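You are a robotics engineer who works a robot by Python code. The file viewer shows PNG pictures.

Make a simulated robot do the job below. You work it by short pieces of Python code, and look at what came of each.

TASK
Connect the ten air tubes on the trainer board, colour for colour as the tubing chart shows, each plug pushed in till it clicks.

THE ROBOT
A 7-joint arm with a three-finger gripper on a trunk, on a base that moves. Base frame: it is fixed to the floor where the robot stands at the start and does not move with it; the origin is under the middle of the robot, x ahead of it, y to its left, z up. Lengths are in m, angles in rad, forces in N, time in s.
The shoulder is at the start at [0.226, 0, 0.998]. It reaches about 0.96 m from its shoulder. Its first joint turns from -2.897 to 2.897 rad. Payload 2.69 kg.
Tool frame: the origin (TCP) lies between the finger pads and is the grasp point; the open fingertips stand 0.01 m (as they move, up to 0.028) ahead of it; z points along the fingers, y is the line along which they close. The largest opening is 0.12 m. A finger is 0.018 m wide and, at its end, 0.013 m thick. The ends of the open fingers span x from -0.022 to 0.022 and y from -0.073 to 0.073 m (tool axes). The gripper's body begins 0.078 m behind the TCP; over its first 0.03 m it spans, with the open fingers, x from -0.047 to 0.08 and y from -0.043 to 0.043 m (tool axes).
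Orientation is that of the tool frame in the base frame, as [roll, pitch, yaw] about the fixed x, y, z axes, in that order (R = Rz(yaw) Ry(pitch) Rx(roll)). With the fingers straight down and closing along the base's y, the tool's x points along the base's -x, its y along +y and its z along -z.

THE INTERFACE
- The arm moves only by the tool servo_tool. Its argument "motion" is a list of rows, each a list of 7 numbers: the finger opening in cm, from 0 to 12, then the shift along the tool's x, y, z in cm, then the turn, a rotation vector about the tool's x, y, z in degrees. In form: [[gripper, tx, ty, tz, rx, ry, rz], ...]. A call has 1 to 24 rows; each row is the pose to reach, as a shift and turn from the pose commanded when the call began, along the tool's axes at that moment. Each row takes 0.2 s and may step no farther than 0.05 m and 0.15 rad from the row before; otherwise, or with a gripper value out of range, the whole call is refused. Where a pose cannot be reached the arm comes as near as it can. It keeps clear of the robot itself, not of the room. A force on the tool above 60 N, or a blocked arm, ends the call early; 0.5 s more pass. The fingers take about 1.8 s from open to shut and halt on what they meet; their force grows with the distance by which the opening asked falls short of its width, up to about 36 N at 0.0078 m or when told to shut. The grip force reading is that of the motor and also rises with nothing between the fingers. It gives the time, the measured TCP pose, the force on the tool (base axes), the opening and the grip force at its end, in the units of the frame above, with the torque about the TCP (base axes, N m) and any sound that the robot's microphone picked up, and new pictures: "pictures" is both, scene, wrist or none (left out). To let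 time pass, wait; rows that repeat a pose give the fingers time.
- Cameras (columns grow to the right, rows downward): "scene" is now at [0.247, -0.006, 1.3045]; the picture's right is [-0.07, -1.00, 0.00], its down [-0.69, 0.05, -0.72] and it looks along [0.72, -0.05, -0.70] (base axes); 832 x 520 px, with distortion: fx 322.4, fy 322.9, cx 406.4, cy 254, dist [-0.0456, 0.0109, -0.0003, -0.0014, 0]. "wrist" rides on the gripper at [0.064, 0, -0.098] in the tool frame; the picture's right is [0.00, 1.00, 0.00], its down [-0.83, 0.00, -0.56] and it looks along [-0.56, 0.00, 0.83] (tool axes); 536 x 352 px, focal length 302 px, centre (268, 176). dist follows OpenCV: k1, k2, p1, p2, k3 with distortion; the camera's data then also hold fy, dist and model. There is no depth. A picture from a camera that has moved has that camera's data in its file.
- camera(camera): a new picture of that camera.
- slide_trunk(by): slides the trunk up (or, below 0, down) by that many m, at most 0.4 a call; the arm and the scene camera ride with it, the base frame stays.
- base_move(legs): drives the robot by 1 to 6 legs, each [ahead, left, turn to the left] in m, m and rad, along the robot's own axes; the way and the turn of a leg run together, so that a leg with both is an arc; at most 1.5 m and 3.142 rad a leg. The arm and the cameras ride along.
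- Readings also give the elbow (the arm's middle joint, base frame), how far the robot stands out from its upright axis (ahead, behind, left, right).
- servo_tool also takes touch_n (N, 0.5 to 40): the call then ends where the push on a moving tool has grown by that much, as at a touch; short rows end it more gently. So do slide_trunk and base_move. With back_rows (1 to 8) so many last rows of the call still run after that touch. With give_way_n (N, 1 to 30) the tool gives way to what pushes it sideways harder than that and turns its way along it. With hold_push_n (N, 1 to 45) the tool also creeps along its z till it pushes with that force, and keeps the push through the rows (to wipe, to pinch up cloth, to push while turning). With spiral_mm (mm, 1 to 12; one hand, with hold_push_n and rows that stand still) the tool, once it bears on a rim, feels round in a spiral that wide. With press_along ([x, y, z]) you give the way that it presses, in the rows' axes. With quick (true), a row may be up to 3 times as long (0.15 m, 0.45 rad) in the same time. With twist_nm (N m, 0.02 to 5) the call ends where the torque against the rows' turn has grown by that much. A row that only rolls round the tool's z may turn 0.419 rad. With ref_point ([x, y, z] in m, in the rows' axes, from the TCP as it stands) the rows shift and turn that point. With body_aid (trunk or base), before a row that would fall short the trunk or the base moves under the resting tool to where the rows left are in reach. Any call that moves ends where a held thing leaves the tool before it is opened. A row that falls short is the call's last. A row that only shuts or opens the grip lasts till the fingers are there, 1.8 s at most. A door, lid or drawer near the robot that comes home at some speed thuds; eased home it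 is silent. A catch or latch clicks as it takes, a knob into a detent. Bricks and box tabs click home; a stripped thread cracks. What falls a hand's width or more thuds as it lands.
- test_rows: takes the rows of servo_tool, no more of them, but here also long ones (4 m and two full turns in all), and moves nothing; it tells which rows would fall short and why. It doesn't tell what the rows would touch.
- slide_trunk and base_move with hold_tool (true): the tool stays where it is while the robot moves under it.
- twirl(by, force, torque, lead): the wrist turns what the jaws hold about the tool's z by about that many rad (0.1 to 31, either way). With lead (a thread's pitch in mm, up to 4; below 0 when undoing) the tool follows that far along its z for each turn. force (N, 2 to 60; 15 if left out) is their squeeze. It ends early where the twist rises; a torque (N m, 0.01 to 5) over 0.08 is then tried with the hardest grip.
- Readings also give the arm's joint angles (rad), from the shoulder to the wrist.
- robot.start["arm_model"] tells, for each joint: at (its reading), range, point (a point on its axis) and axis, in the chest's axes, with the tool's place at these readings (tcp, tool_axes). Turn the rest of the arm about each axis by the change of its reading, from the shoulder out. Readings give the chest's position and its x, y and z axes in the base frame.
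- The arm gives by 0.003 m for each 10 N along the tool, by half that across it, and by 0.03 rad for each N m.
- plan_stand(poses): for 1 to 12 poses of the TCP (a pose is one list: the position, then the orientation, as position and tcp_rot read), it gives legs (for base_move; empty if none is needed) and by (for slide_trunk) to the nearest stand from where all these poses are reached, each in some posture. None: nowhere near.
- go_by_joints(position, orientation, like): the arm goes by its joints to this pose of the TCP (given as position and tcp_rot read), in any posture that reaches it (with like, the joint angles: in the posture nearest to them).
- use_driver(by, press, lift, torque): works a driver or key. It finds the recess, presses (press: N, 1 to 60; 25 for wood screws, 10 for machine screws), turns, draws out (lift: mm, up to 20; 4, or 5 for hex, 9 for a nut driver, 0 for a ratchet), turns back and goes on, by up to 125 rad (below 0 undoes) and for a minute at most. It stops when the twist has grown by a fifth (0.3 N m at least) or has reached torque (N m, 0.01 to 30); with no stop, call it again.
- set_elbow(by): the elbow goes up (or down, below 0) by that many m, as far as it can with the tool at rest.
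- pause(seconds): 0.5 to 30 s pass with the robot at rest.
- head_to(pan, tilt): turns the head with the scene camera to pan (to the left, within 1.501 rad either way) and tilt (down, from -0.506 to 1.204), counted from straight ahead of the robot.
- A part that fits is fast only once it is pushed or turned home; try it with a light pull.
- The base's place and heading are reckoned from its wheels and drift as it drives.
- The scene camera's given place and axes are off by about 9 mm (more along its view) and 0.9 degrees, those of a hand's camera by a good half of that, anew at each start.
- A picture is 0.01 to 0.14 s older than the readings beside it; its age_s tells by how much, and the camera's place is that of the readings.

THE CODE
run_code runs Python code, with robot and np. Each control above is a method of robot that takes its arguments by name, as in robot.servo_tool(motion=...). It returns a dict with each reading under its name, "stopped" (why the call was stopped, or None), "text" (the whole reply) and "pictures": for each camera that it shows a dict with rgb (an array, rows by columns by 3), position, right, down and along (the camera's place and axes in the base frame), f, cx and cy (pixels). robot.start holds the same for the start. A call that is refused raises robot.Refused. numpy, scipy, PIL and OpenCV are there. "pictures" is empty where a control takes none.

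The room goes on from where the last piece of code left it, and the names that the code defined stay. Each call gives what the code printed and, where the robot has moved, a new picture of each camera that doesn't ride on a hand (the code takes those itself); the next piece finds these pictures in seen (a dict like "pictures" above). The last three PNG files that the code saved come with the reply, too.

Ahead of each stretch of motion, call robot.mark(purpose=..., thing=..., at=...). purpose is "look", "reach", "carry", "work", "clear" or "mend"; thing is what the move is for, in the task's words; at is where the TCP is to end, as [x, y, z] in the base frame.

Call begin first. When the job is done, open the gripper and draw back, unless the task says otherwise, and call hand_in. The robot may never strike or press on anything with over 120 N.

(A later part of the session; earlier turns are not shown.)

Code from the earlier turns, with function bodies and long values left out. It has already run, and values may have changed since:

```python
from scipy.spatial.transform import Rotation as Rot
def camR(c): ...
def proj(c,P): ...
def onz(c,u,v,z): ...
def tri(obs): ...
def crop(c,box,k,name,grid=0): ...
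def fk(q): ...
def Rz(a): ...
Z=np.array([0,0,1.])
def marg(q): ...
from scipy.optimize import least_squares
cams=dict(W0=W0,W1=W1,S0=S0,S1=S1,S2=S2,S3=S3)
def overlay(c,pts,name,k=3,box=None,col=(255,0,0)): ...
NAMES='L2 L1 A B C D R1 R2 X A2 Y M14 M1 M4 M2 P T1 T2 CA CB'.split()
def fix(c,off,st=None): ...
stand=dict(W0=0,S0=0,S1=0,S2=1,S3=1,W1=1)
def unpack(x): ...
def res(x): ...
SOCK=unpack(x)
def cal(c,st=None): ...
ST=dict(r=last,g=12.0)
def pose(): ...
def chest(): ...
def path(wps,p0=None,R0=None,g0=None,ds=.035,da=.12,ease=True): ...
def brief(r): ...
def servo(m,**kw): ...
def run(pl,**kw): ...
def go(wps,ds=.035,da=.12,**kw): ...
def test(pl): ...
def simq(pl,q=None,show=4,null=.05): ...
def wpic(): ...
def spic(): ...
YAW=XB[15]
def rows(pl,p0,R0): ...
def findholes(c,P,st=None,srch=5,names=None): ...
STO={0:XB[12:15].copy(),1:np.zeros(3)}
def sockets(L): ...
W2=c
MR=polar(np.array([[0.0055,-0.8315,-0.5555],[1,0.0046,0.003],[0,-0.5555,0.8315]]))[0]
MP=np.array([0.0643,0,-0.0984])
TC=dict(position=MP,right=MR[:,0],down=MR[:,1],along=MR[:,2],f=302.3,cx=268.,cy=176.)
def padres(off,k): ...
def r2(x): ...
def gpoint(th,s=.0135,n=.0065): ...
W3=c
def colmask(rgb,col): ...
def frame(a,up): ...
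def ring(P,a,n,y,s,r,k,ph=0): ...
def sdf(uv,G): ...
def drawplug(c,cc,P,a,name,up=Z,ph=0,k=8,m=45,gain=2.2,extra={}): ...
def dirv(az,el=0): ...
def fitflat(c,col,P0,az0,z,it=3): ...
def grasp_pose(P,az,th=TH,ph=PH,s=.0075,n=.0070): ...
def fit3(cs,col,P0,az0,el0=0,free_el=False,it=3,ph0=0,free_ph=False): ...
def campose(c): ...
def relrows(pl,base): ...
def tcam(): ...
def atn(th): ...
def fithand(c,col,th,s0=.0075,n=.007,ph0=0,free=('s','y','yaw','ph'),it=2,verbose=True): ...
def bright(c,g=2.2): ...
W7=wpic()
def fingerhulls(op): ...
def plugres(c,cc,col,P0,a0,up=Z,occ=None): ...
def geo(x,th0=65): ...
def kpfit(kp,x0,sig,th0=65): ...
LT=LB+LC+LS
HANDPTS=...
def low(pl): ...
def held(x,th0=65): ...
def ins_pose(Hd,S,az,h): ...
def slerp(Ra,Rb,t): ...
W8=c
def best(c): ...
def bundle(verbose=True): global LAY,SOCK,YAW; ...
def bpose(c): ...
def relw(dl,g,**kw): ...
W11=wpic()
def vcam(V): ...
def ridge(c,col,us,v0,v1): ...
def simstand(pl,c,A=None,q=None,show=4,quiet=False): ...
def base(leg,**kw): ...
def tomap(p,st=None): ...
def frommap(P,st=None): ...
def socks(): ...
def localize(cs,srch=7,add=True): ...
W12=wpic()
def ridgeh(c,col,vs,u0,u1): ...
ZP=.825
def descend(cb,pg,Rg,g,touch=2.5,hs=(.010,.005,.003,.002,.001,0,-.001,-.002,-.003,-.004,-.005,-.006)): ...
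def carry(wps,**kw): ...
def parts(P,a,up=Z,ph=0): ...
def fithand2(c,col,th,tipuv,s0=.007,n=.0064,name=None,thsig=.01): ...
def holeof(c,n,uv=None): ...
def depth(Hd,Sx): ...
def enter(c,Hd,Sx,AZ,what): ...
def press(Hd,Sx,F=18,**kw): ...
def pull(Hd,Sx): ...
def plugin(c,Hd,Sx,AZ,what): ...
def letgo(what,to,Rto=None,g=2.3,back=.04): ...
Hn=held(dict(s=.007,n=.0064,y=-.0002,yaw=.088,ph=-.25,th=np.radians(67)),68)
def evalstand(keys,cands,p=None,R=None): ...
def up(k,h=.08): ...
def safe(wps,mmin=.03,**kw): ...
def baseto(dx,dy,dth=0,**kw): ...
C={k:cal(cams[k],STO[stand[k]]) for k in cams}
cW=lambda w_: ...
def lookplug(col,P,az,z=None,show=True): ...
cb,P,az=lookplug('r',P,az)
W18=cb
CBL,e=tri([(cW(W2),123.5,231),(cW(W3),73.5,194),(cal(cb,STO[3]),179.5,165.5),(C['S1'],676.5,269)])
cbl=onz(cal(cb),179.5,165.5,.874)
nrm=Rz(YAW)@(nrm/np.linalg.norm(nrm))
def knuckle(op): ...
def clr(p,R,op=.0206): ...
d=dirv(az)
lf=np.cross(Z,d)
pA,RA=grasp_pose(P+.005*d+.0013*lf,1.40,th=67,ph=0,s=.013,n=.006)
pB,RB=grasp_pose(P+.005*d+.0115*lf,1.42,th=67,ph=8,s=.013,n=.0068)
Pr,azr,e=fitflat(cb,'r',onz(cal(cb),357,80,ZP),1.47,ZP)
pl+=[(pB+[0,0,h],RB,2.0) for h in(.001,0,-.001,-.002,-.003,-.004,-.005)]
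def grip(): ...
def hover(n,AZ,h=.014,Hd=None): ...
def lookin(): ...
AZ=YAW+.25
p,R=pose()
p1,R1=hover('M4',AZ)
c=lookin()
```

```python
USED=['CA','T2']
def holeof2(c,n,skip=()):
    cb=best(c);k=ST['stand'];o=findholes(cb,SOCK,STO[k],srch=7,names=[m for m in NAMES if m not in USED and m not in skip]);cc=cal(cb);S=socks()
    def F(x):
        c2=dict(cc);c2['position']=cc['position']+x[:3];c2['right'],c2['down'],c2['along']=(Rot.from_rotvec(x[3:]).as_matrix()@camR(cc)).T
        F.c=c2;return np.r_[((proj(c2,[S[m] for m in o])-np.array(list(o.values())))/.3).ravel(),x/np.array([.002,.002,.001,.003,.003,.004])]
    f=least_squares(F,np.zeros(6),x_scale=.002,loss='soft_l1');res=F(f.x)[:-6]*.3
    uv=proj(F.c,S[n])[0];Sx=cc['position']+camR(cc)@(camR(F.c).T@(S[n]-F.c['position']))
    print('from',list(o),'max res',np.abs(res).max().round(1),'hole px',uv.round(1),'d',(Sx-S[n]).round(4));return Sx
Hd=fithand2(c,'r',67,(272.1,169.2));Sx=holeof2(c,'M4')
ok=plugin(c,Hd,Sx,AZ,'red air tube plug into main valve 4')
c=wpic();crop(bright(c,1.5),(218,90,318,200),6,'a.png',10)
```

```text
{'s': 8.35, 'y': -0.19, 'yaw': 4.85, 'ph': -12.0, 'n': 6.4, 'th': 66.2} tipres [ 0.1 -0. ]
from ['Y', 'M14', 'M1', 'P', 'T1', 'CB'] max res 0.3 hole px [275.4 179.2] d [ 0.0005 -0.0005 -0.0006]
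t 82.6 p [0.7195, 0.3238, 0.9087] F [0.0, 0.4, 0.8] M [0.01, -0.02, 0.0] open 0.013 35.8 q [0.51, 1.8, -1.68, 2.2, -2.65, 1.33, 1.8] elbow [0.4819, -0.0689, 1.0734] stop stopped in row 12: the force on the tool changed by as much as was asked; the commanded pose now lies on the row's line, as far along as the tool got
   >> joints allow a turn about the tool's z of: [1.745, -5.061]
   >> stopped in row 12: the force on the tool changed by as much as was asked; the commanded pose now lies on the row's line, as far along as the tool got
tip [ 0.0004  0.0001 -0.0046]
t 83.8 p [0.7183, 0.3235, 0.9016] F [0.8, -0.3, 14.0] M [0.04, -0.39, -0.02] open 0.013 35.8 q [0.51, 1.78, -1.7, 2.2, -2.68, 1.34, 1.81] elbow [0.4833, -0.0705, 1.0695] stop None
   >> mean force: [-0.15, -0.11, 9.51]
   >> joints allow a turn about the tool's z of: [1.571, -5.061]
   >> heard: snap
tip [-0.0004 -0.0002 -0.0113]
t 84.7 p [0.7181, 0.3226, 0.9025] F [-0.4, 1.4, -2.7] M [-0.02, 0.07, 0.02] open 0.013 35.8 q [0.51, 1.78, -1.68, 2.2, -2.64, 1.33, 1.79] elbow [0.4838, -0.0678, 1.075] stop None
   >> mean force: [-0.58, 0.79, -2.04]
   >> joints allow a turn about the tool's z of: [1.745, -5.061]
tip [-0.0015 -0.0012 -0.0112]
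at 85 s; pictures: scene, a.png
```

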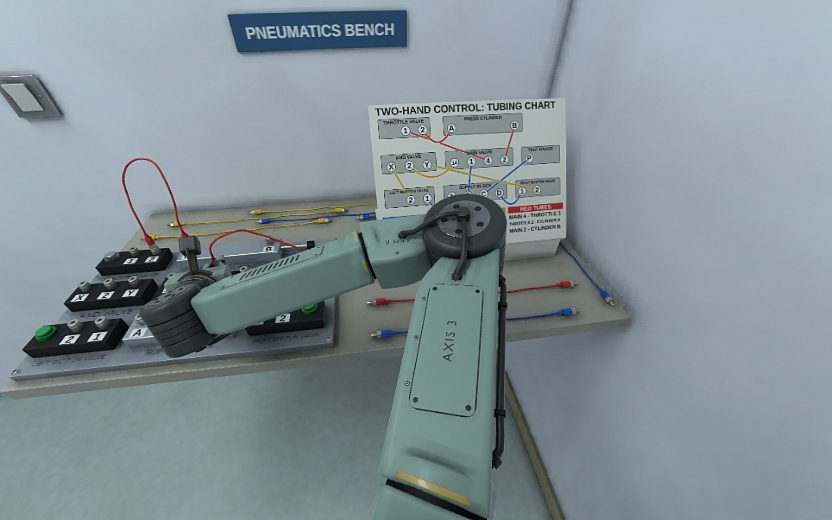

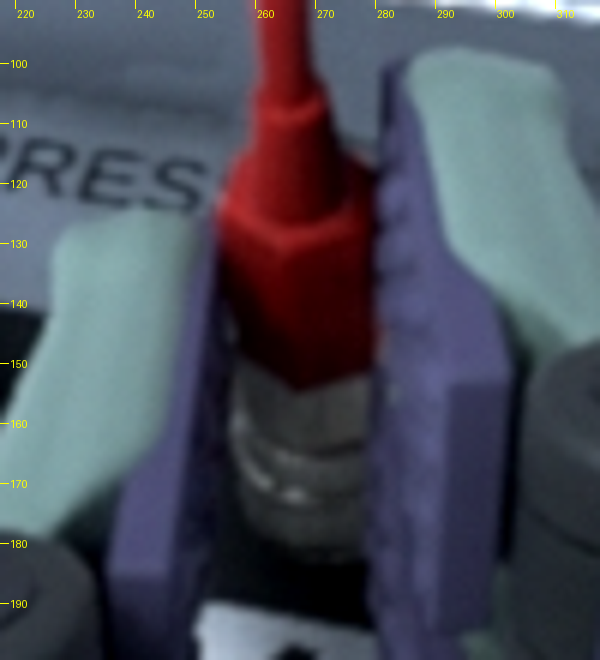

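```python
USED.append('M4')
def camat(p,R):
    d=dict(TC);d['position']=p+R@MP;d['right'],d['down'],d['along']=(R@MR).T;return cal(d)
def letgo(what,wps,back=.04,**kw):
    p,R=pose();h=R[:,2]*[1,1,0];h/=np.linalg.norm(h)
    pl=safe([(p-h*back+Z*.022,R,2.3)]+wps,g0=2.3,**kw)
    robot.mark(purpose='clear',thing=what,at=pl[3][0].tolist())
    relw([-Z*.0015],2.3)
    return pl
p,R=pose();pg,Rg=grasp_pose(np.array([.72,.07,ZP]),-1.65,66,9)
pv,Rv=np.array([.69,.11,.975]),slerp(R,Rg,.85);print(proj(camat(pv,Rv),[[.72,.07,ZP],[.72,.12,ZP]]))
pl=letgo('red air tube plug in main valve 4',[([.665,.23,.985],slerp(R,Rg,.4),2.3),(pv,Rv,2.1)])
robot.mark(purpose='reach',thing='red air tube, loose plug',at=pg.tolist())
run(pl);c=wpic();crop(c,(0,0,536,352),2.5,'a.png',20)
```

```text
[[266.3075  70.419 ]
 [248.4538   9.1784]]
rows 17 margin 0.2 err 0.0 low [0.878, 0.916, 0.941, 0.946, 0.948, 0.941] elb [ 0.41 -0.14  1.08] [ 0.48 -0.08  1.14] q [ 0.71  1.96 -1.38  1.73 -1.46  1.79 -0.31]
t 85.5 p [0.7183, 0.3225, 0.902] F [-0.2, -0.4, 0.0] M [-0.06, 0.04, -0.01] open 0.0233 0.1 q [0.51, 1.78, -1.69, 2.2, -2.65, 1.34, 1.8] elbow [0.4843, -0.0712, 1.071] stop None
   >> joints allow a turn about the tool's z of: [1.571, -5.061]
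t 89.5 p [0.6908, 0.1102, 0.9749] F [0.3, -0.3, 0.5] M [-0.01, 0.02, -0.03] open 0.0205 0.1 q [0.72, 1.97, -1.39, 1.72, -1.45, 1.77, -0.32] elbow [0.4259, -0.1127, 1.1443] stop None
   >> joints allow a turn about the tool's z of: [3.316, -2.618]
at 90 s; pictures: scene, a.png
```

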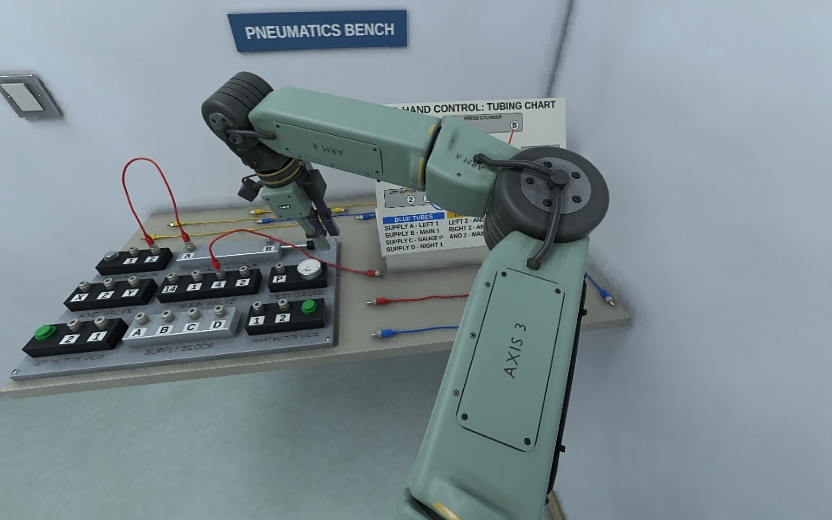

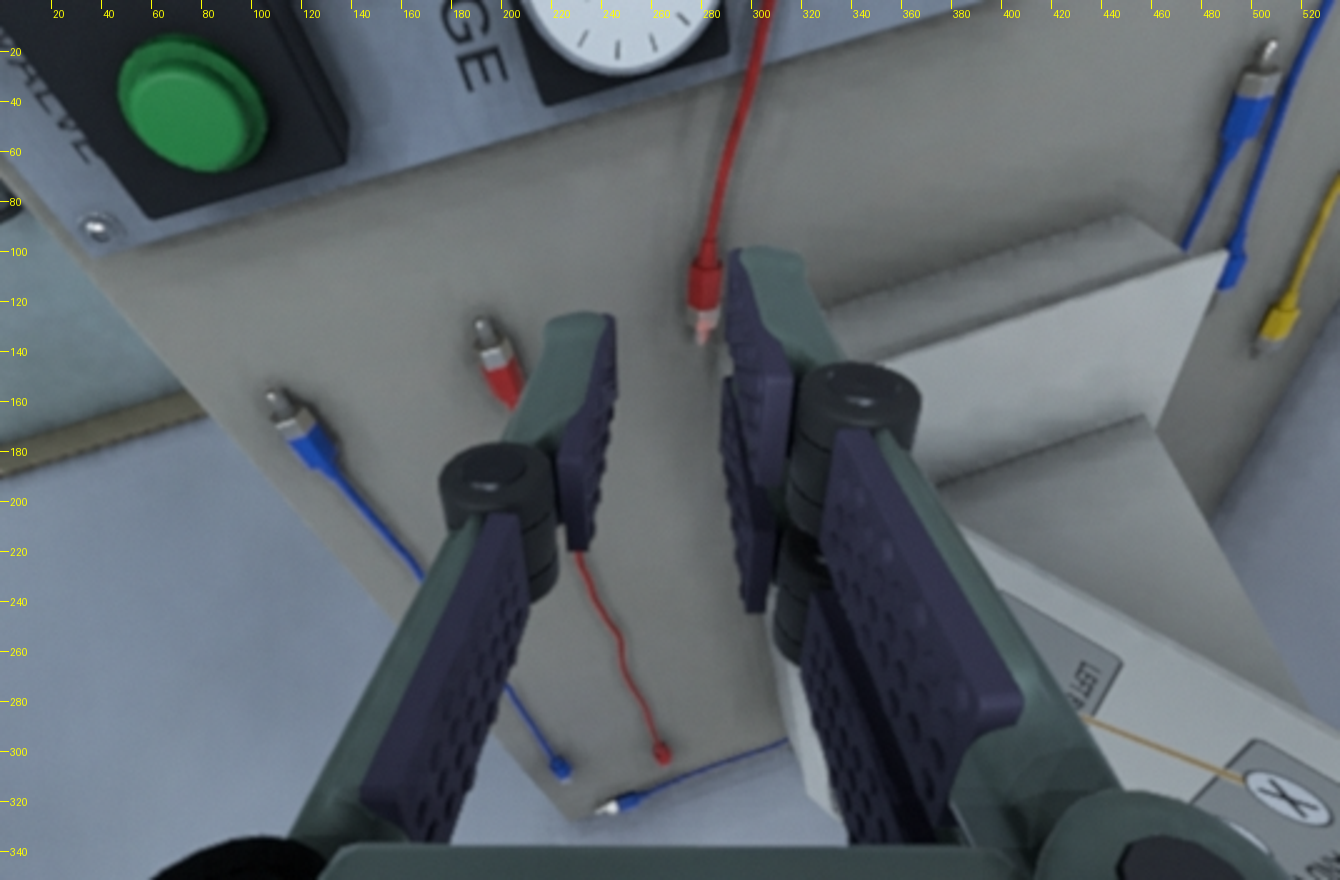

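```python
cb=best(c);P,az,e=fitflat(cb,'r',onz(cal(cb),282.5,105,ZP),-1.9,ZP,it=5);print(P,az,e)
sc=spic();crop(sc,(340,250,400,290),16,'c.png',10);print(proj(cal(sc),[P,P+LT*dirv(az)]))
def handcloud(op):
    pts=[]
    for sy,x0 in ((1,.013),(1,-.013),(-1,0)):
        for z,o in [(.028,.013),(.015,.014),(0,.015),(-.015,.021),(-.024,.021),(-.033,.021),(-.05,.021),(-.07,.022)]:
            for e in(-.009,0,.009):
                for y in(op/2,op/2+o/2,op/2+o): pts.append([x0+e*(1.2 if o>.02 else 1),sy*y,z])
    for x in np.linspace(-.047,.03,5):
        for y in np.linspace(-.043,.043,5):
            for z in(-.078,-.106,-.135): pts.append([x,y,z])
    pts+=[[x,y,z] for x in(.05,.068,.085) for y in(-.015,.015) for z in(-.09,-.125)]
    pts+=[[r*np.cos(t),r*np.sin(t),z] for t in np.arange(12)*np.pi/6 for r,z in((.04,-.15),(.05,-.19),(.062,-.235),(.045,-.285))]
    return np.array(pts)
def boxd(K,o,Rb,lo,hi):
    q=(K-o)@Rb;d=np.maximum(np.array(lo)-q,q-np.array(hi));return np.linalg.norm(np.maximum(d,0),axis=1)+np.minimum(d.max(1),0)
CBL=np.array([.719,.005,.874]);CY=-.075
upv=np.array([.8712-.719,0,1.134-.874]);CL=np.linalg.norm(upv);upv/=CL
RC=Rz(CY)@np.array([upv,[0,1,0],np.cross(upv,[0,1,0])]).T
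def obst(K):
    K=np.array([tomap(k) for k in K]) if len(K)<3 else (K-[.7,.35,0])@Rz(STO[ST['stand']][2]).T+[.7,.35,0]+np.r_[STO[ST['stand']][:2],0]
    return dict(chart=boxd(K,CBL,RC,[0,-.425,-.005],[CL,0,0]).min(),foot=boxd(K,np.array([.720,-.008,.819]),Rz(CY),[0,-.40,0],[.205,0,.045]).min(),
      wall=((np.array([1.096,.247,0])-K)@dirv(YAW)).min(),side=((K-[.489,-.452,0])@dirv(YAW+np.pi/2)).min(),
      plate=boxd(K,np.array([.5546,.1219,.819]),Rz(YAW),[0,0,0],[.315,.535,.012]).min())
def clear(p,R,op=.021): return {k:round(float(v),4) for k,v in obst(p+handcloud(op)@R.T).items()}
for ph in (8,11):
  for th in (65,68):
    pg,Rg=grasp_pose(P,az,th,ph,s=.008,n=.0068);print(th,ph,clear(pg,Rg),clear(pg+[0,0,.02],Rg))
drawplug(cb,cal(cb),P,dirv(az),'b.png',m=40,k=9,gain=1.7)
```

```text
[0.7253 0.0337 0.825 ] -1.9033437583534527 0.07357870296899639
[[367.4702 272.4503]
 [384.0692 273.5687]]
65 8 {'chart': 0.014, 'foot': 0.0091, 'wall': 0.2983, 'side': 0.4731, 'plate': 0.0504} {'chart': 0.0055, 'foot': 0.0091, 'wall': 0.2983, 'side': 0.4731, 'plate': 0.0611}
68 8 {'chart': 0.012, 'foot': 0.0082, 'wall': 0.302, 'side': 0.4721, 'plate': 0.0525} {'chart': 0.0051, 'foot': 0.0082, 'wall': 0.302, 'side': 0.4721, 'plate': 0.0617}
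65 11 {'chart': 0.0133, 'foot': 0.0094, 'wall': 0.31, 'side': 0.4733, 'plate': 0.05} {'chart': 0.0059, 'foot': 0.0094, 'wall': 0.31, 'side': 0.4733, 'plate': 0.0611}
68 11 {'chart': 0.0121, 'foot': 0.0084, 'wall': 0.3117, 'side': 0.4723, 'plate': 0.0521} {'chart': 0.0053, 'foot': 0.0084, 'wall': 0.3117, 'side': 0.4723, 'plate': 0.0618}
at 90 s; pictures: c.png, b.png
```

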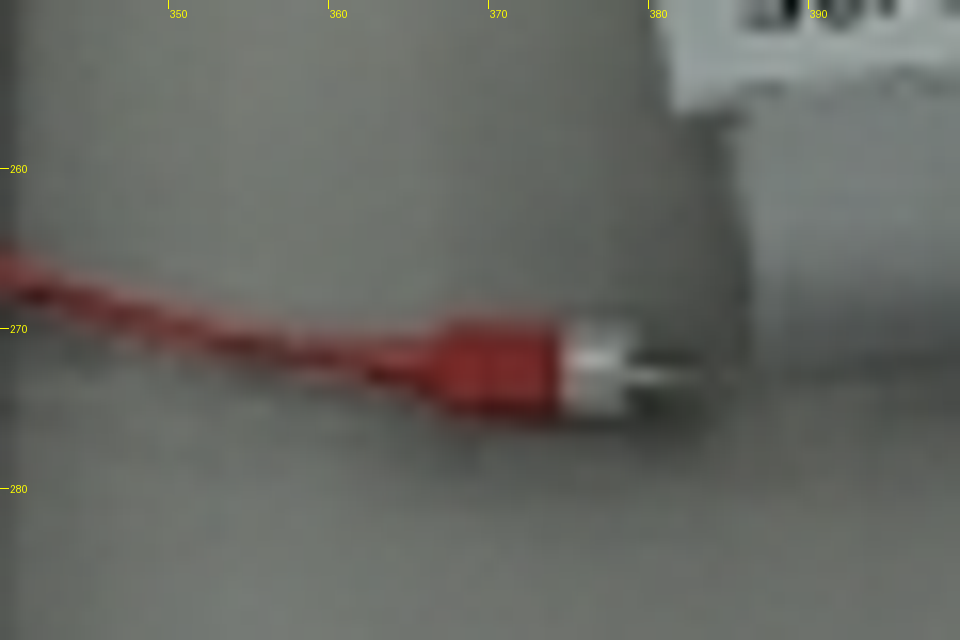

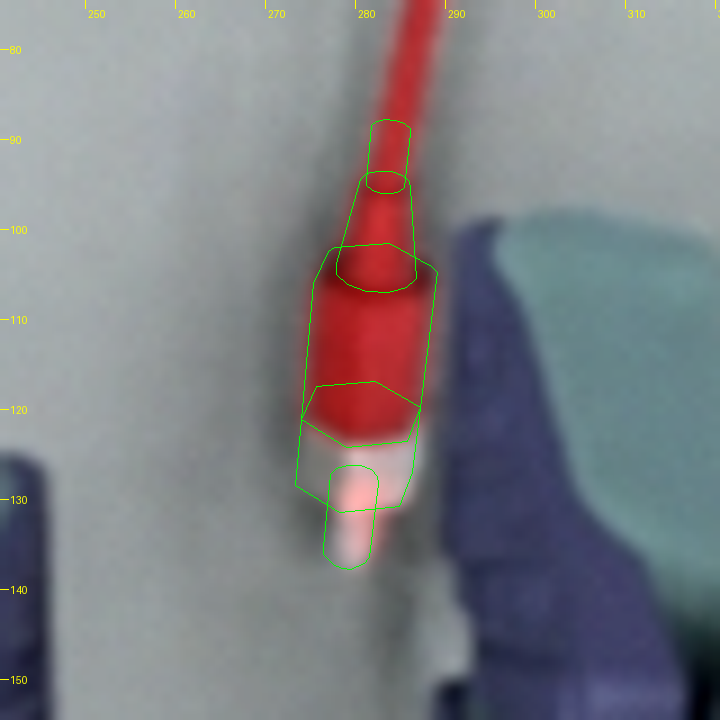

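```python
def safe(wps,mmin=.03,cmin=.004,**kw):
    pl=path(wps,**kw);m,E,Qs=simstand(pl,chest()[0],quiet=True);c0,A0=chest();el=np.array([A0@fk(q)[2][3]+c0 for q in Qs])
    cl=[clear(p,R,max(g,1.3)/100) for p,R,g in pl];cm={k:min(c_[k] for c_ in cl) for k in cl[0]}
    arm=[]
    for q in Qs:
        J=fk(q)[2]@A0.T+c0;arm+=[J[1]+(J[3]-J[1])*t for t in(.5,.75,1)]+[J[3]+(J[5]-J[3])*t for t in(.2,.4,.6,.8)]
    am={k:round(float(v)-.06,3) for k,v in obst(np.array(arm)).items()}
    print('rows',len(pl),'margin',round(m,2),'err',round(E,4),'low',low(pl)[::3],'elb',el.min(0).round(2),el.max(0).round(2),'q',Qs[-1].round(2),'\n   hand',cm,'\n   arm',am)
    if E>1e-3 or m<mmin: raise RuntimeError('path not in reach')
    if min(cm.values())<cmin or min(am.values())<.005: raise RuntimeError('path too close')
    return pl
cv1=cb
pg,Rg=grasp_pose(P,az,66,10,s=.008,n=.0068);zb=Rg[:,2]
robot.mark(purpose='reach',thing='red air tube, loose plug',at=pg.tolist())
run(safe([(pg-zb*.065+[0,.008,0],Rg,2.05),(pg-zb*.024,Rg,2.05)]))
cb,P,az=lookplug('r',P,az)
x,e=fit3([cv1,cb],'r',P,az,free_el=True);print(x,e)
```

```text
rows 6 margin 0.16 err 0.0 low [0.928, 0.861] elb [ 0.43 -0.11  1.11] [ 0.46 -0.08  1.14] q [ 0.63  1.91 -1.68  1.57 -1.55  1.79 -0.38] 
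   hand {'chart': 0.014, 'foot': 0.0194, 'wall': 0.3089, 'side': 0.4833, 'plate': 0.05} 
   arm {'chart': 0.128, 'foot': 0.199, 'wall': 0.357, 'side': 0.281, 'plate': 0.2}
t 91.1 p [0.721, 0.0437, 0.8737] F [-0.3, 0.1, 1.2] M [-0.01, 0.0, -0.01] open 0.0205 0.2 q [0.63, 1.89, -1.67, 1.57, -1.57, 1.8, -0.38] elbow [0.4534, -0.0971, 1.1071] stop None
   >> joints allow a turn about the tool's z of: [3.316, -2.618]
plug [0.7244 0.0322 0.825 ] -1.896 e 0.073
[ 0.7248  0.0347  0.8275 -1.8872 -0.0463  0.    ] 0.08157202670997037
at 91 s; pictures: scene, a.png, b.png
```

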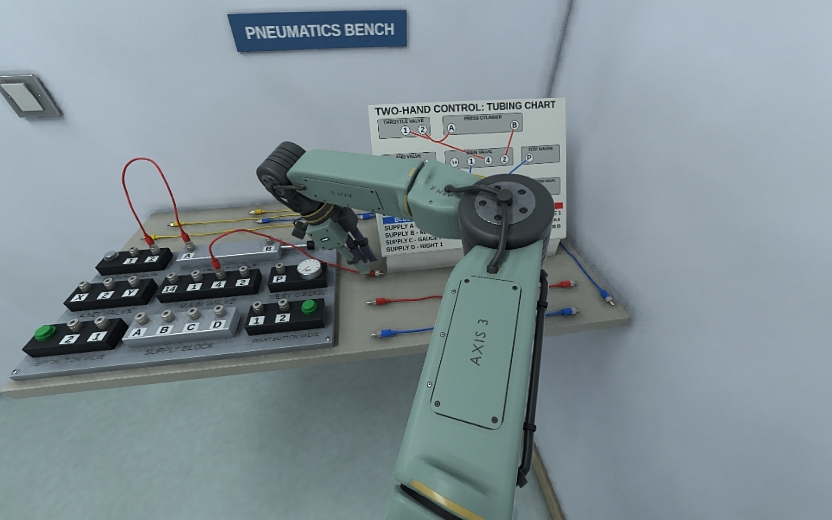

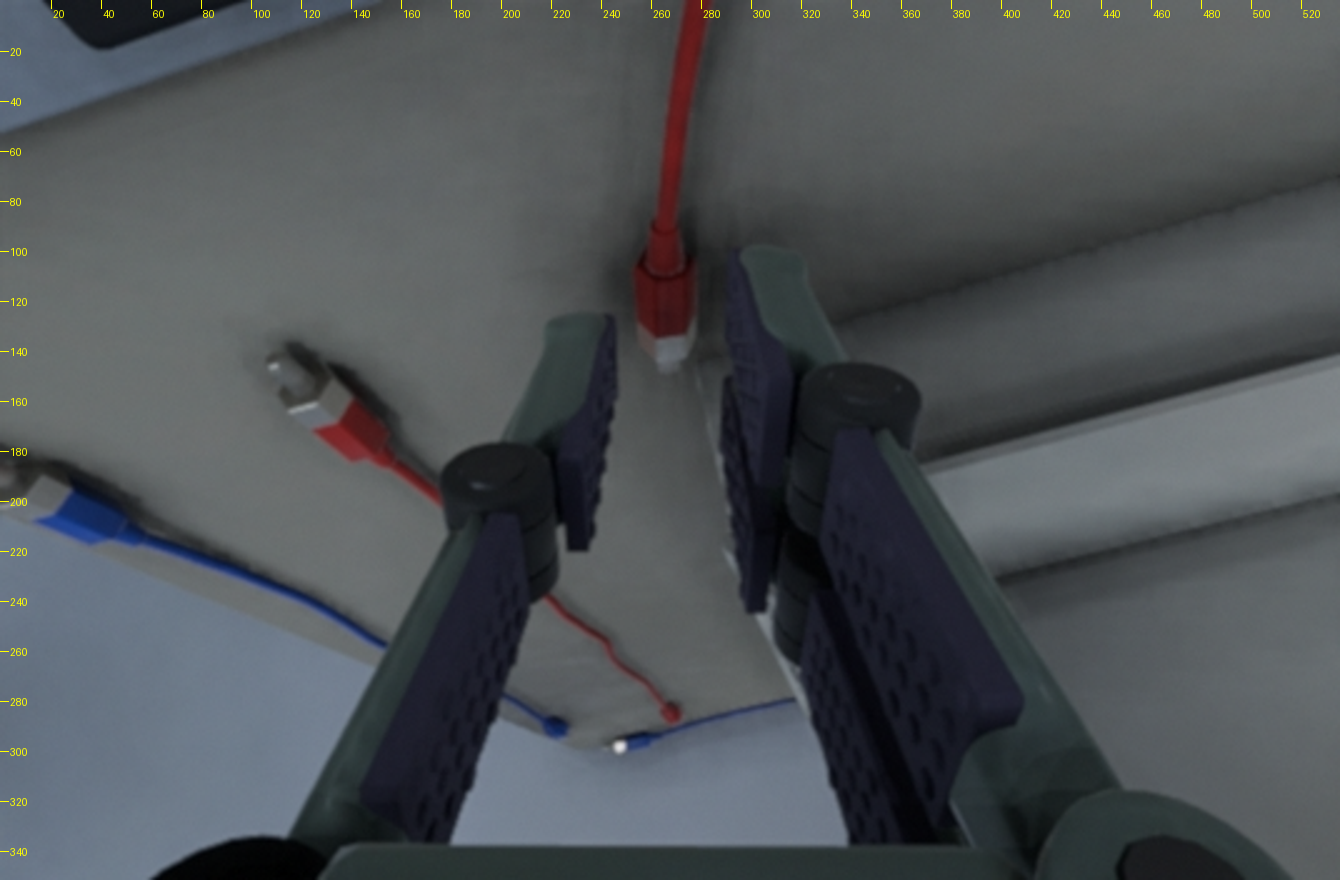

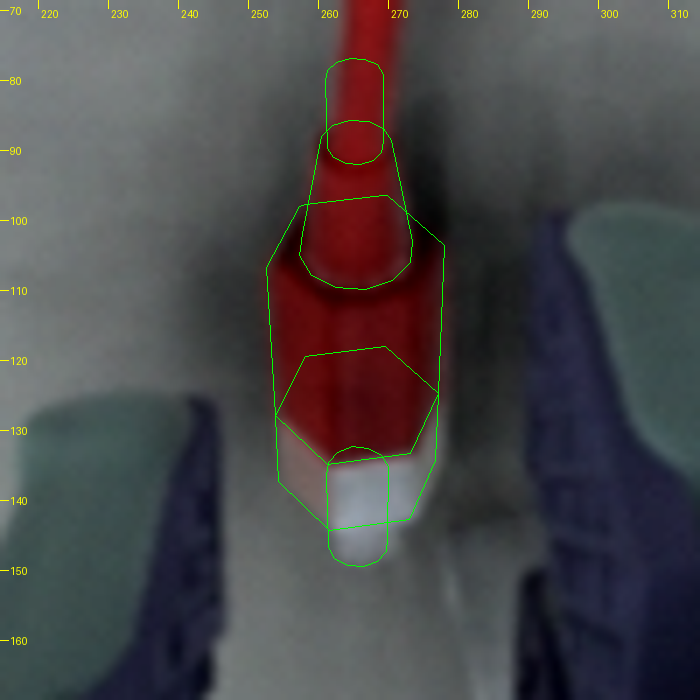

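```python
def pickflat(cb,col,P,az,th=66,ph=10,azh=None,g=2.05,slant=True):
    pg,Rg=grasp_pose(P+.005*dirv(az),az if azh is None else azh,th,ph,s=.0130,n=.0068);zb=Rg[:,2]/-Rg[2,2] if slant else -Z
    pl=[(pg+Z*.003-zb*(h-.003),Rg,g) for h in(.013,.007)]+[(pg+Z*h,Rg,g) for h in(.003,.0015,.0005,-.0005,-.0015,-.0025,-.0035,-.0045,-.0055)]
    r=servo(rows(pl,*campose(cb)),touch_n=2.5);dz=r['position'][2]-pg[2];print('touch dz',round(dz,4))
    c=wpic();x,g_=fithand(c,col,th,s0=.008,n=.0066,ph0=-.15);crop(bright(c,1.6),(218,80,318,180),7,'c.png',10)
    if not r['stopped'] or abs(dz)>.003 or not .0055<x['s']<.0105 or abs(x['y'])>.0045: raise RuntimeError('look first')
    return grip()
pickflat(cb,'r',P,az)
AZ=YAW+.1;p,R=pose();p1,R1=hover('T1',AZ)
robot.mark(purpose='carry',thing='red air tube plug to throttle valve 1',at=p1.tolist())
run(safe([(p+[-.012,.025,.04],R,0),([.68,.17,.975],slerp(R,R1,.35),0),([.66,.35,.99],slerp(R,R1,.75),0),([.76,.52,.975],R1,0),(p1+[-.012,.004,.02],R1,0),(p1,R1,0)]))
c=lookin()
```

```text
t 93.6 p [0.7209, 0.0355, 0.851] F [0.2, 0.1, 0.4] M [-0.01, 0.03, -0.02] open 0.0205 0.0 q [0.64, 1.86, -1.7, 1.59, -1.6, 1.78, -0.37] elbow [0.4518, -0.109, 1.0966] stop stopped in row 9: the force on the tool changed by as much as was asked; the commanded pose now lies on the row's line, as far along as the tool got
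   >> joints allow a turn about the tool's z of: [3.316, -2.618]
   >> stopped in row 9: the force on the tool changed by as much as was asked; the commanded pose now lies on the row's line, as far along as the tool got
touch dz -0.0013
{'s': 8.213, 'y': 0.515, 'yaw': -0.094, 'ph': -10.287, 'n': 6.6, 'th': 66.005, 'e': 0.107}
t 94.6 p [0.7209, 0.0354, 0.8511] F [0.1, -0.6, -0.4] M [-0.01, -0.02, 0.01] open 0.0137 35.6 q [0.64, 1.86, -1.7, 1.59, -1.6, 1.78, -0.37] elbow [0.4518, -0.109, 1.0966] stop None
   >> mean force: [0.18, 0.1, 0.23]
   >> joints allow a turn about the tool's z of: [3.316, -2.618]
rows 24 margin 0.18 err 0.0 low [0.829, 0.895, 0.936, 0.944, 0.95, 0.952, 0.947, 0.92] elb [ 0.42 -0.11  1.06] [0.51 0.19 1.14] q [-0.23  1.75 -1.78  1.22 -2.52  1.27  1.69] 
   hand {'chart': 0.0135, 'foot': 0.0189, 'wall': 0.244, 'side': 0.4826, 'plate': 0.0465} 
   arm {'chart': 0.127, 'foot': 0.192, 'wall': 0.36, 'side': 0.274, 'plate': 0.134}
t 99.8 p [0.839, 0.5367, 0.9268] F [-0.8, 0.6, 0.0] M [0.01, -0.02, 0.0] open 0.0137 35.7 q [-0.22, 1.73, -1.74, 1.23, -2.55, 1.3, 1.67] elbow [0.5144, 0.1813, 1.0463] stop None
   >> joints allow a turn about the tool's z of: [1.571, -4.887]
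at 100 s; pictures: scene, c.png, a.png, b.png
```

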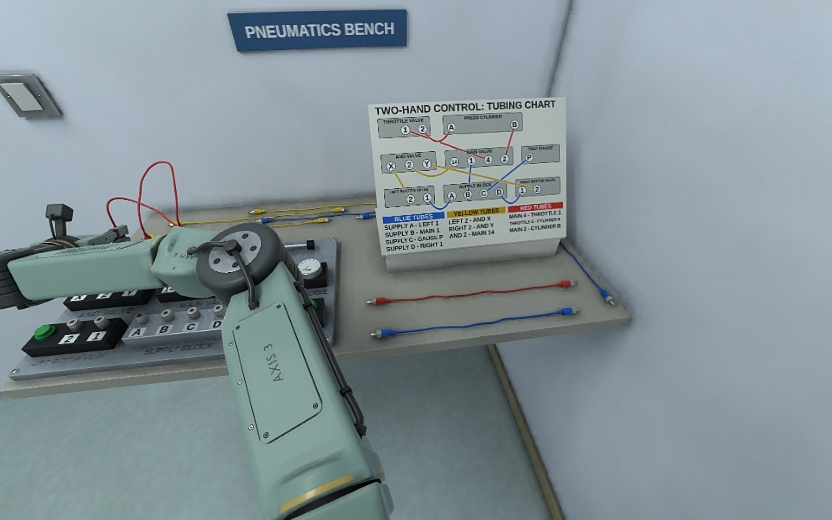

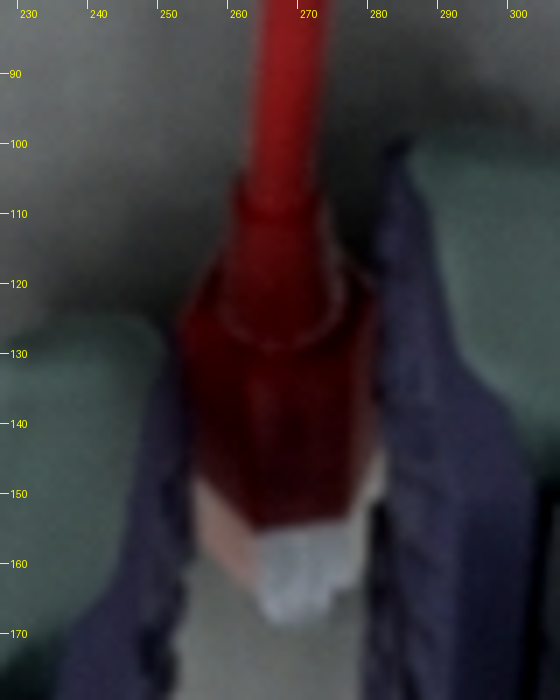

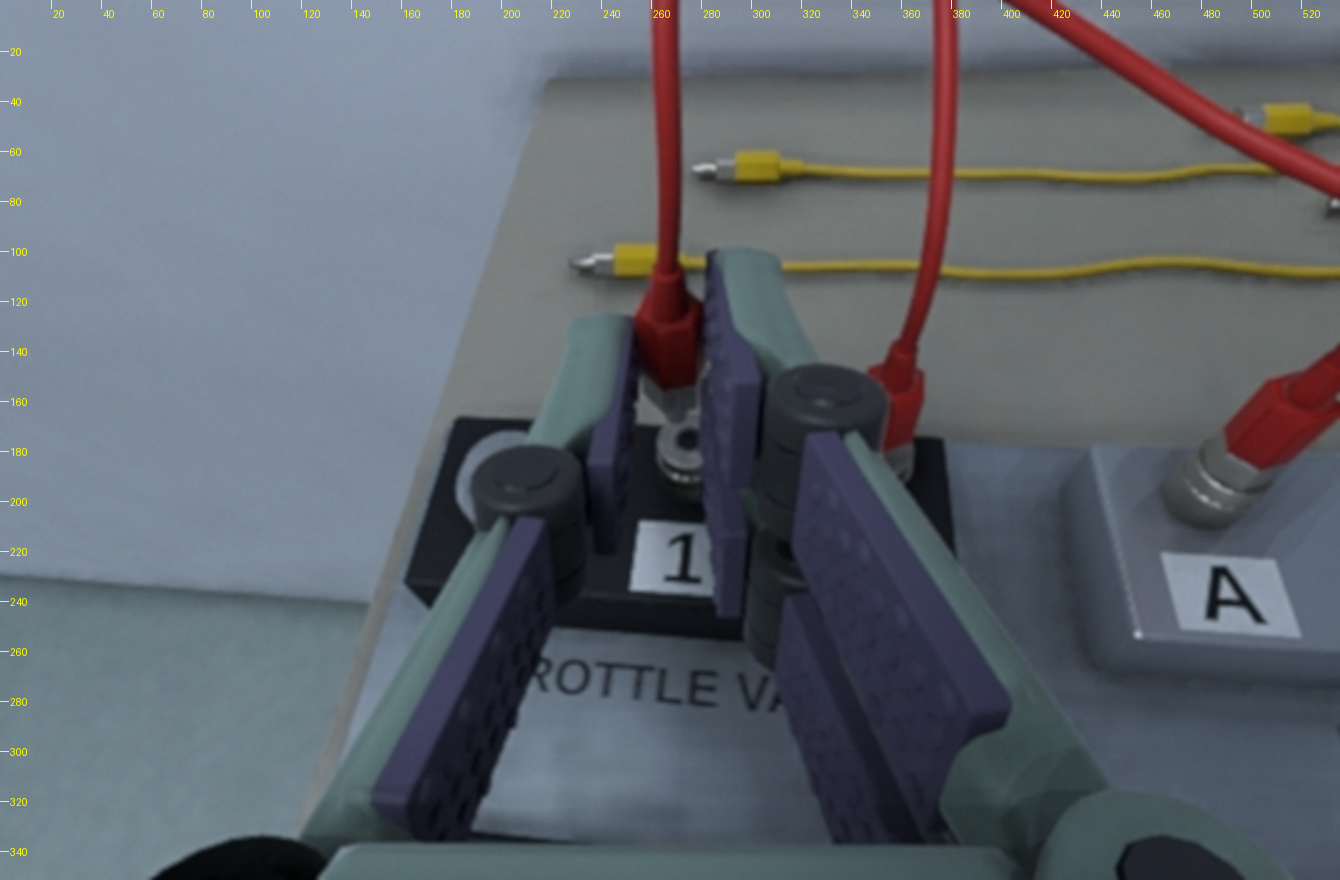

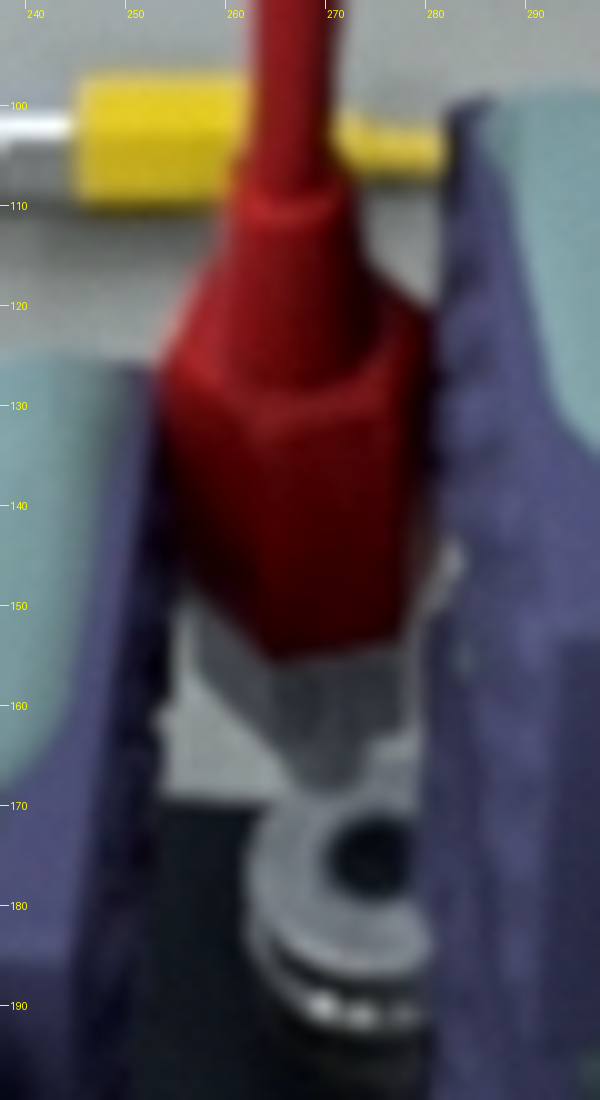

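```python
def holepx(c,n,uv):
    cc=cal(best(c));S=socks()[n];Sx=onz(cc,*uv,S[2]);print('map px',proj(cc,S)[0].round(1),'d',(Sx-S).round(4));return Sx
Hd=fithand2(c,'r',66,(269.9,169.2));Sx=holepx(c,'T1',(275.4,175.2))
ok=plugin(c,Hd,Sx,AZ,'red air tube plug into throttle valve 1')
c=wpic();crop(bright(c,1.5),(218,90,318,200),6,'a.png',10)
```

```text
{'s': 8.74, 'y': -0.36, 'yaw': 3.1, 'ph': -11.39, 'n': 6.4, 'th': 65.81} tipres [ 0. -0.]
map px [274.3 176.7] d [ 0.001  -0.0006  0.    ]
t 102.7 p [0.8416, 0.5367, 0.9091] F [-2.4, -0.7, -0.6] M [0.0, 0.11, 0.0] open 0.0127 35.6 q [-0.24, 1.71, -1.75, 1.2, -2.53, 1.29, 1.63] elbow [0.5114, 0.1849, 1.0415] stop stopped in row 12: the force on the tool changed by as much as was asked; the commanded pose now lies on the row's line, as far along as the tool got
   >> joints allow a turn about the tool's z of: [1.571, -4.887]
   >> stopped in row 12: the force on the tool changed by as much as was asked; the commanded pose now lies on the row's line, as far along as the tool got
tip [-0.0009  0.0009 -0.0057]
t 104.0 p [0.8406, 0.5371, 0.9029] F [-0.9, 3.1, 10.9] M [0.08, -0.27, 0.03] open 0.0127 35.4 q [-0.24, 1.7, -1.76, 1.2, -2.56, 1.29, 1.66] elbow [0.5141, 0.189, 1.0381] stop None
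   >> mean force: [-1.03, 1.83, 8.52]
   >> joints allow a turn about the tool's z of: [1.571, -4.887]
   >> heard: snap
tip [-0.0014  0.0012 -0.0115]
t 104.8 p [0.841, 0.5372, 0.9033] F [-1.1, 4.0, 0.2] M [0.09, -0.02, 0.05] open 0.0127 35.8 q [-0.24, 1.7, -1.75, 1.2, -2.54, 1.29, 1.64] elbow [0.5122, 0.1872, 1.037] stop None
   >> mean force: [-0.7, 2.26, 0.28]
   >> joints allow a turn about the tool's z of: [1.571, -4.887]
tip [-0.0016  0.0013 -0.0115]
at 105 s; pictures: scene, a.png
```

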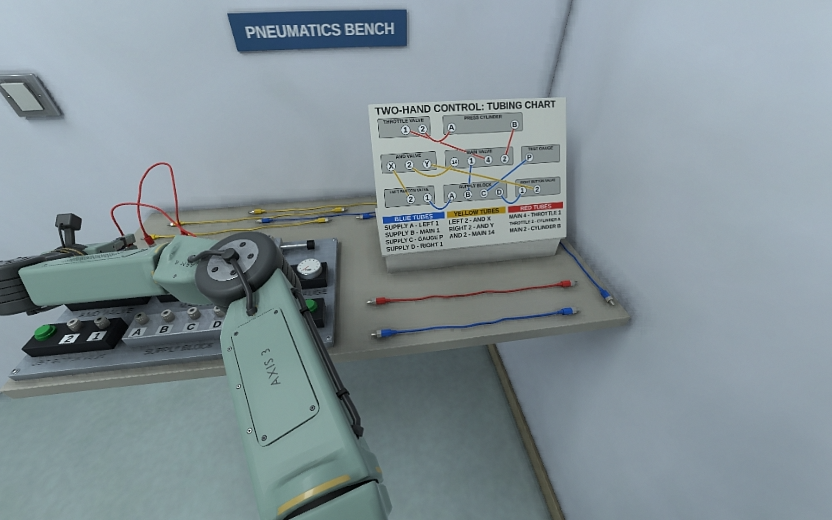

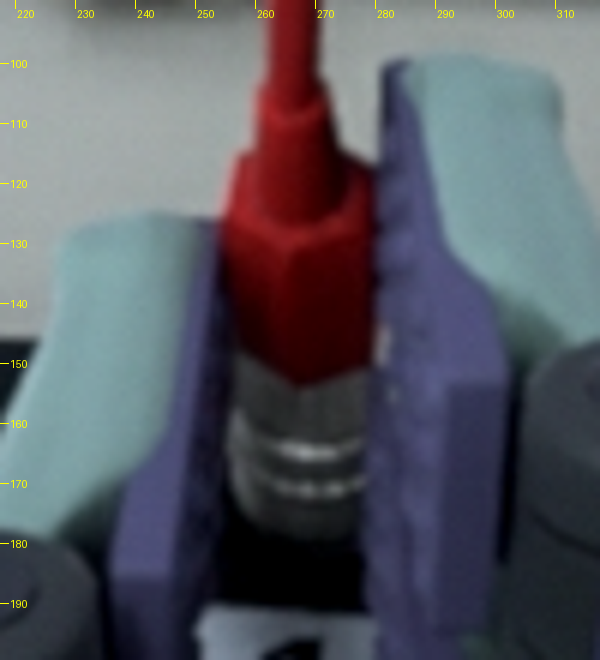

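```python
r=relw([Z*.003,Z*.003,Z*.003],0);print(depth(Hd,Sx));USED.append('T1')
def pull(Hd,Sx):
    J=fk(np.array(ST['r']['joint angles']))[2];cmp_=(.1+1.0*np.linalg.norm(J[5]-J[1]))/1000
    u=cmp_*(max(ST['r']['ft_force'][2],0)+5.5);r=relw([Z*u*.5,Z*u,Z*u,Z*u],0);print('tip',depth(Hd,Sx));return r
# all loose plugs, in the map
cW=lambda w_:cal(best(w_),STO[w_.get('stand',1)])
def mapplug(w_,col,uv,az):
    cb=best(w_);P,a,e=fitflat(cb,col,onz(cal(cb),*uv,ZP),az,ZP,it=5);st=STO[w_.get('stand',1)];return tomap(P,st),round(a+st[2],3),round(e,3)
print('Y1 right',mapplug(W3,'y',(482,23),-1.66))
print('Y3 right',mapplug(W11,'y',(531,99),-1.66))
print('Y2 left',mapplug(W8,'y',(370,48),1.47))
print('B1 left',mapplug(W8,'b',(408,78),1.47))
print('B2 left',mapplug(W3,'b',(353,131),1.47))
print('B1 right',mapplug(W7,'b',(359,178),-1.66))
print('Y2 right',mapplug(W3,'y',(396,186),-1.66))
print('Y3 left',mapplug(W12,'y',(261,153),1.5),'Y1 left',mapplug(W12,'y',(197.5,76.5),1.5))
print('B3 left',mapplug(W18,'b',(523,58),1.47),'redB left',mapplug(W18,'r',(357,80),1.47))
C={k:cal(cams[k],STO[stand[k]]) for k in cams}
print('B4 front rear',onz(C['S0'],624,316,ZP),onz(C['S0'],634,334,ZP),onz(C['S3'],710.5,312.5,ZP),onz(C['S3'],727,328,ZP),'tube',onz(C['S3'],654,263,.821))
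print('B3 right',onz(C['S0'],571,336,ZP),'redB right',onz(C['S0'],576,303,ZP))
```

```text
t 105.5 p [0.8428, 0.5361, 0.904] F [-1.4, 1.6, -3.6] M [0.09, 0.13, 0.05] open 0.0124 35.6 q [-0.24, 1.7, -1.75, 1.19, -2.54, 1.29, 1.63] elbow [0.5137, 0.1882, 1.0387] stop None
   >> mean force: [-1.63, 2.3, -3.03]
   >> joints allow a turn about the tool's z of: [1.571, -4.887]
[ 0.      0.0001 -0.011 ]
Y1 right (array([1.0033, 0.0905, 0.825 ]), np.float64(-1.659), np.float64(0.078))
Y3 right (array([0.9614, 0.1391, 0.825 ]), np.float64(-1.627), np.float64(0.063))
Y2 left (array([1.0479, 0.296 , 0.825 ]), np.float64(1.42), np.float64(0.065))
B1 left (array([0.9961, 0.2708, 0.825 ]), np.float64(1.43), np.float64(0.084))
B2 left (array([0.9491, 0.0003, 0.825 ]), np.float64(1.495), np.float64(0.066))
B1 right (array([ 0.9663, -0.0635,  0.825 ]), np.float64(-1.498), np.float64(0.137))
Y2 right (array([ 1.0138, -0.1222,  0.825 ]), np.float64(-1.656), np.float64(0.058))
Y3 left (array([0.9851, 0.5548, 0.825 ]), np.float64(1.428), np.float64(0.26)) Y1 left (array([1.0381, 0.5072, 0.825 ]), np.float64(1.496), np.float64(0.069))
B3 left (array([0.5567, 0.0198, 0.825 ]), np.float64(1.484), np.float64(0.057)) redB left (array([0.6357, 0.0161, 0.825 ]), np.float64(1.455), np.float64(0.064))
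B4 front rear [ 0.5579 -0.4328  0.825 ] [ 0.5204 -0.4292  0.825 ] [ 0.5569 -0.4337  0.825 ] [ 0.5189 -0.4298  0.825 ] tube [ 0.7107 -0.4456  0.821 ]
B3 right [ 0.5281 -0.3163  0.825 ] redB right [ 0.5951 -0.3576  0.825 ]
at 106 s; pictures: scene
```

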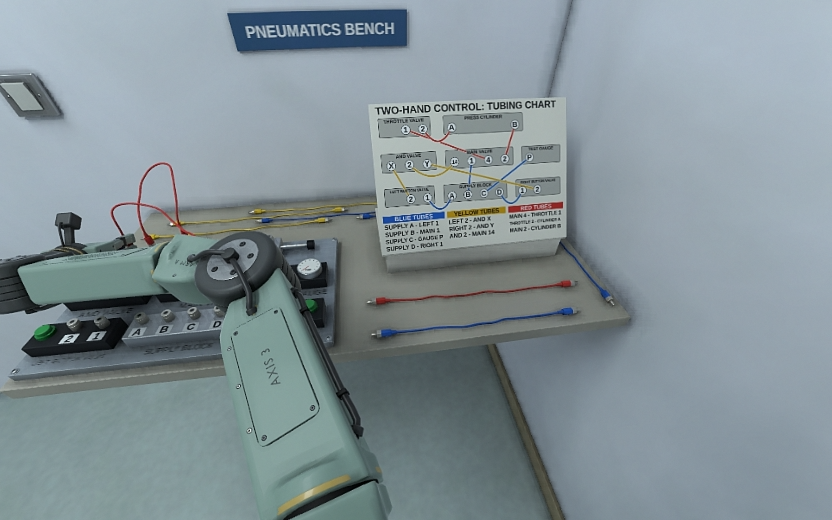

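```python
P=frommap([.6357,.0161,ZP]);az=1.455
pg,Rg=grasp_pose(P,az,66,10,s=.008,n=.0068);zb=Rg[:,2];p,R=pose()
pl=letgo('red air tube plug in throttle valve 1',[([.68,.49,.97],R,2.3),([.60,.27,.985],slerp(R,Rg,.35),2.1),([.615,.07,.95],slerp(R,Rg,.8),2.05),(pg+[0,0,.055],Rg,2.05),(pg+[0,0,.022],Rg,2.05)],ds=.04)
robot.mark(purpose='reach',thing='last red air tube, left plug',at=pg.tolist())
run(pl);cb,P,az=lookplug('r',P,az)
```

```text
rows 27 margin 0.14 err 0.0 low [0.881, 0.926, 0.94, 0.944, 0.945, 0.941, 0.932, 0.912, 0.874] elb [ 0.34 -0.23  1.03] [0.51 0.18 1.12] q [ 1.11  1.64 -1.4   1.66 -1.05  1.61  2.27] 
   hand {'chart': 0.0469, 'foot': 0.0513, 'wall': 0.2582, 'side': 0.3224, 'plate': 0.0496} 
   arm {'chart': 0.135, 'foot': 0.178, 'wall': 0.399, 'side': 0.155, 'plate': 0.129}
t 106.3 p [0.8429, 0.5344, 0.904] F [-0.6, -0.8, -0.3] M [0.01, 0.01, 0.02] open 0.0231 0.1 q [-0.24, 1.7, -1.76, 1.2, -2.54, 1.29, 1.64] elbow [0.5148, 0.1856, 1.038] stop None
   >> joints allow a turn about the tool's z of: [1.571, -4.887]
t 109.6 p [0.5991, 0.2285, 0.9821] F [0.3, -0.7, 0.3] M [0.0, 0.0, 0.04] open 0.0218 0.0 q [0.64, 1.85, -1.15, 2.17, -1.63, 1.79, 2.3] elbow [0.4462, -0.1037, 1.1116] stop None
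   >> joints allow a turn about the tool's z of: [0.698, -5.236]
t 112.6 p [0.6389, 0.0137, 0.8734] F [0.1, -0.4, 0.0] M [0.01, 0.0, 0.03] open 0.0211 0.1 q [1.1, 1.57, -1.35, 1.67, -1.11, 1.66, 2.31] elbow [0.34, -0.2269, 1.0021] stop None
   >> joints allow a turn about the tool's z of: [1.047, -5.411]
plug [0.6353 0.0117 0.825 ] 1.461 e 0.059
at 113 s; pictures: scene, a.png, b.png
```

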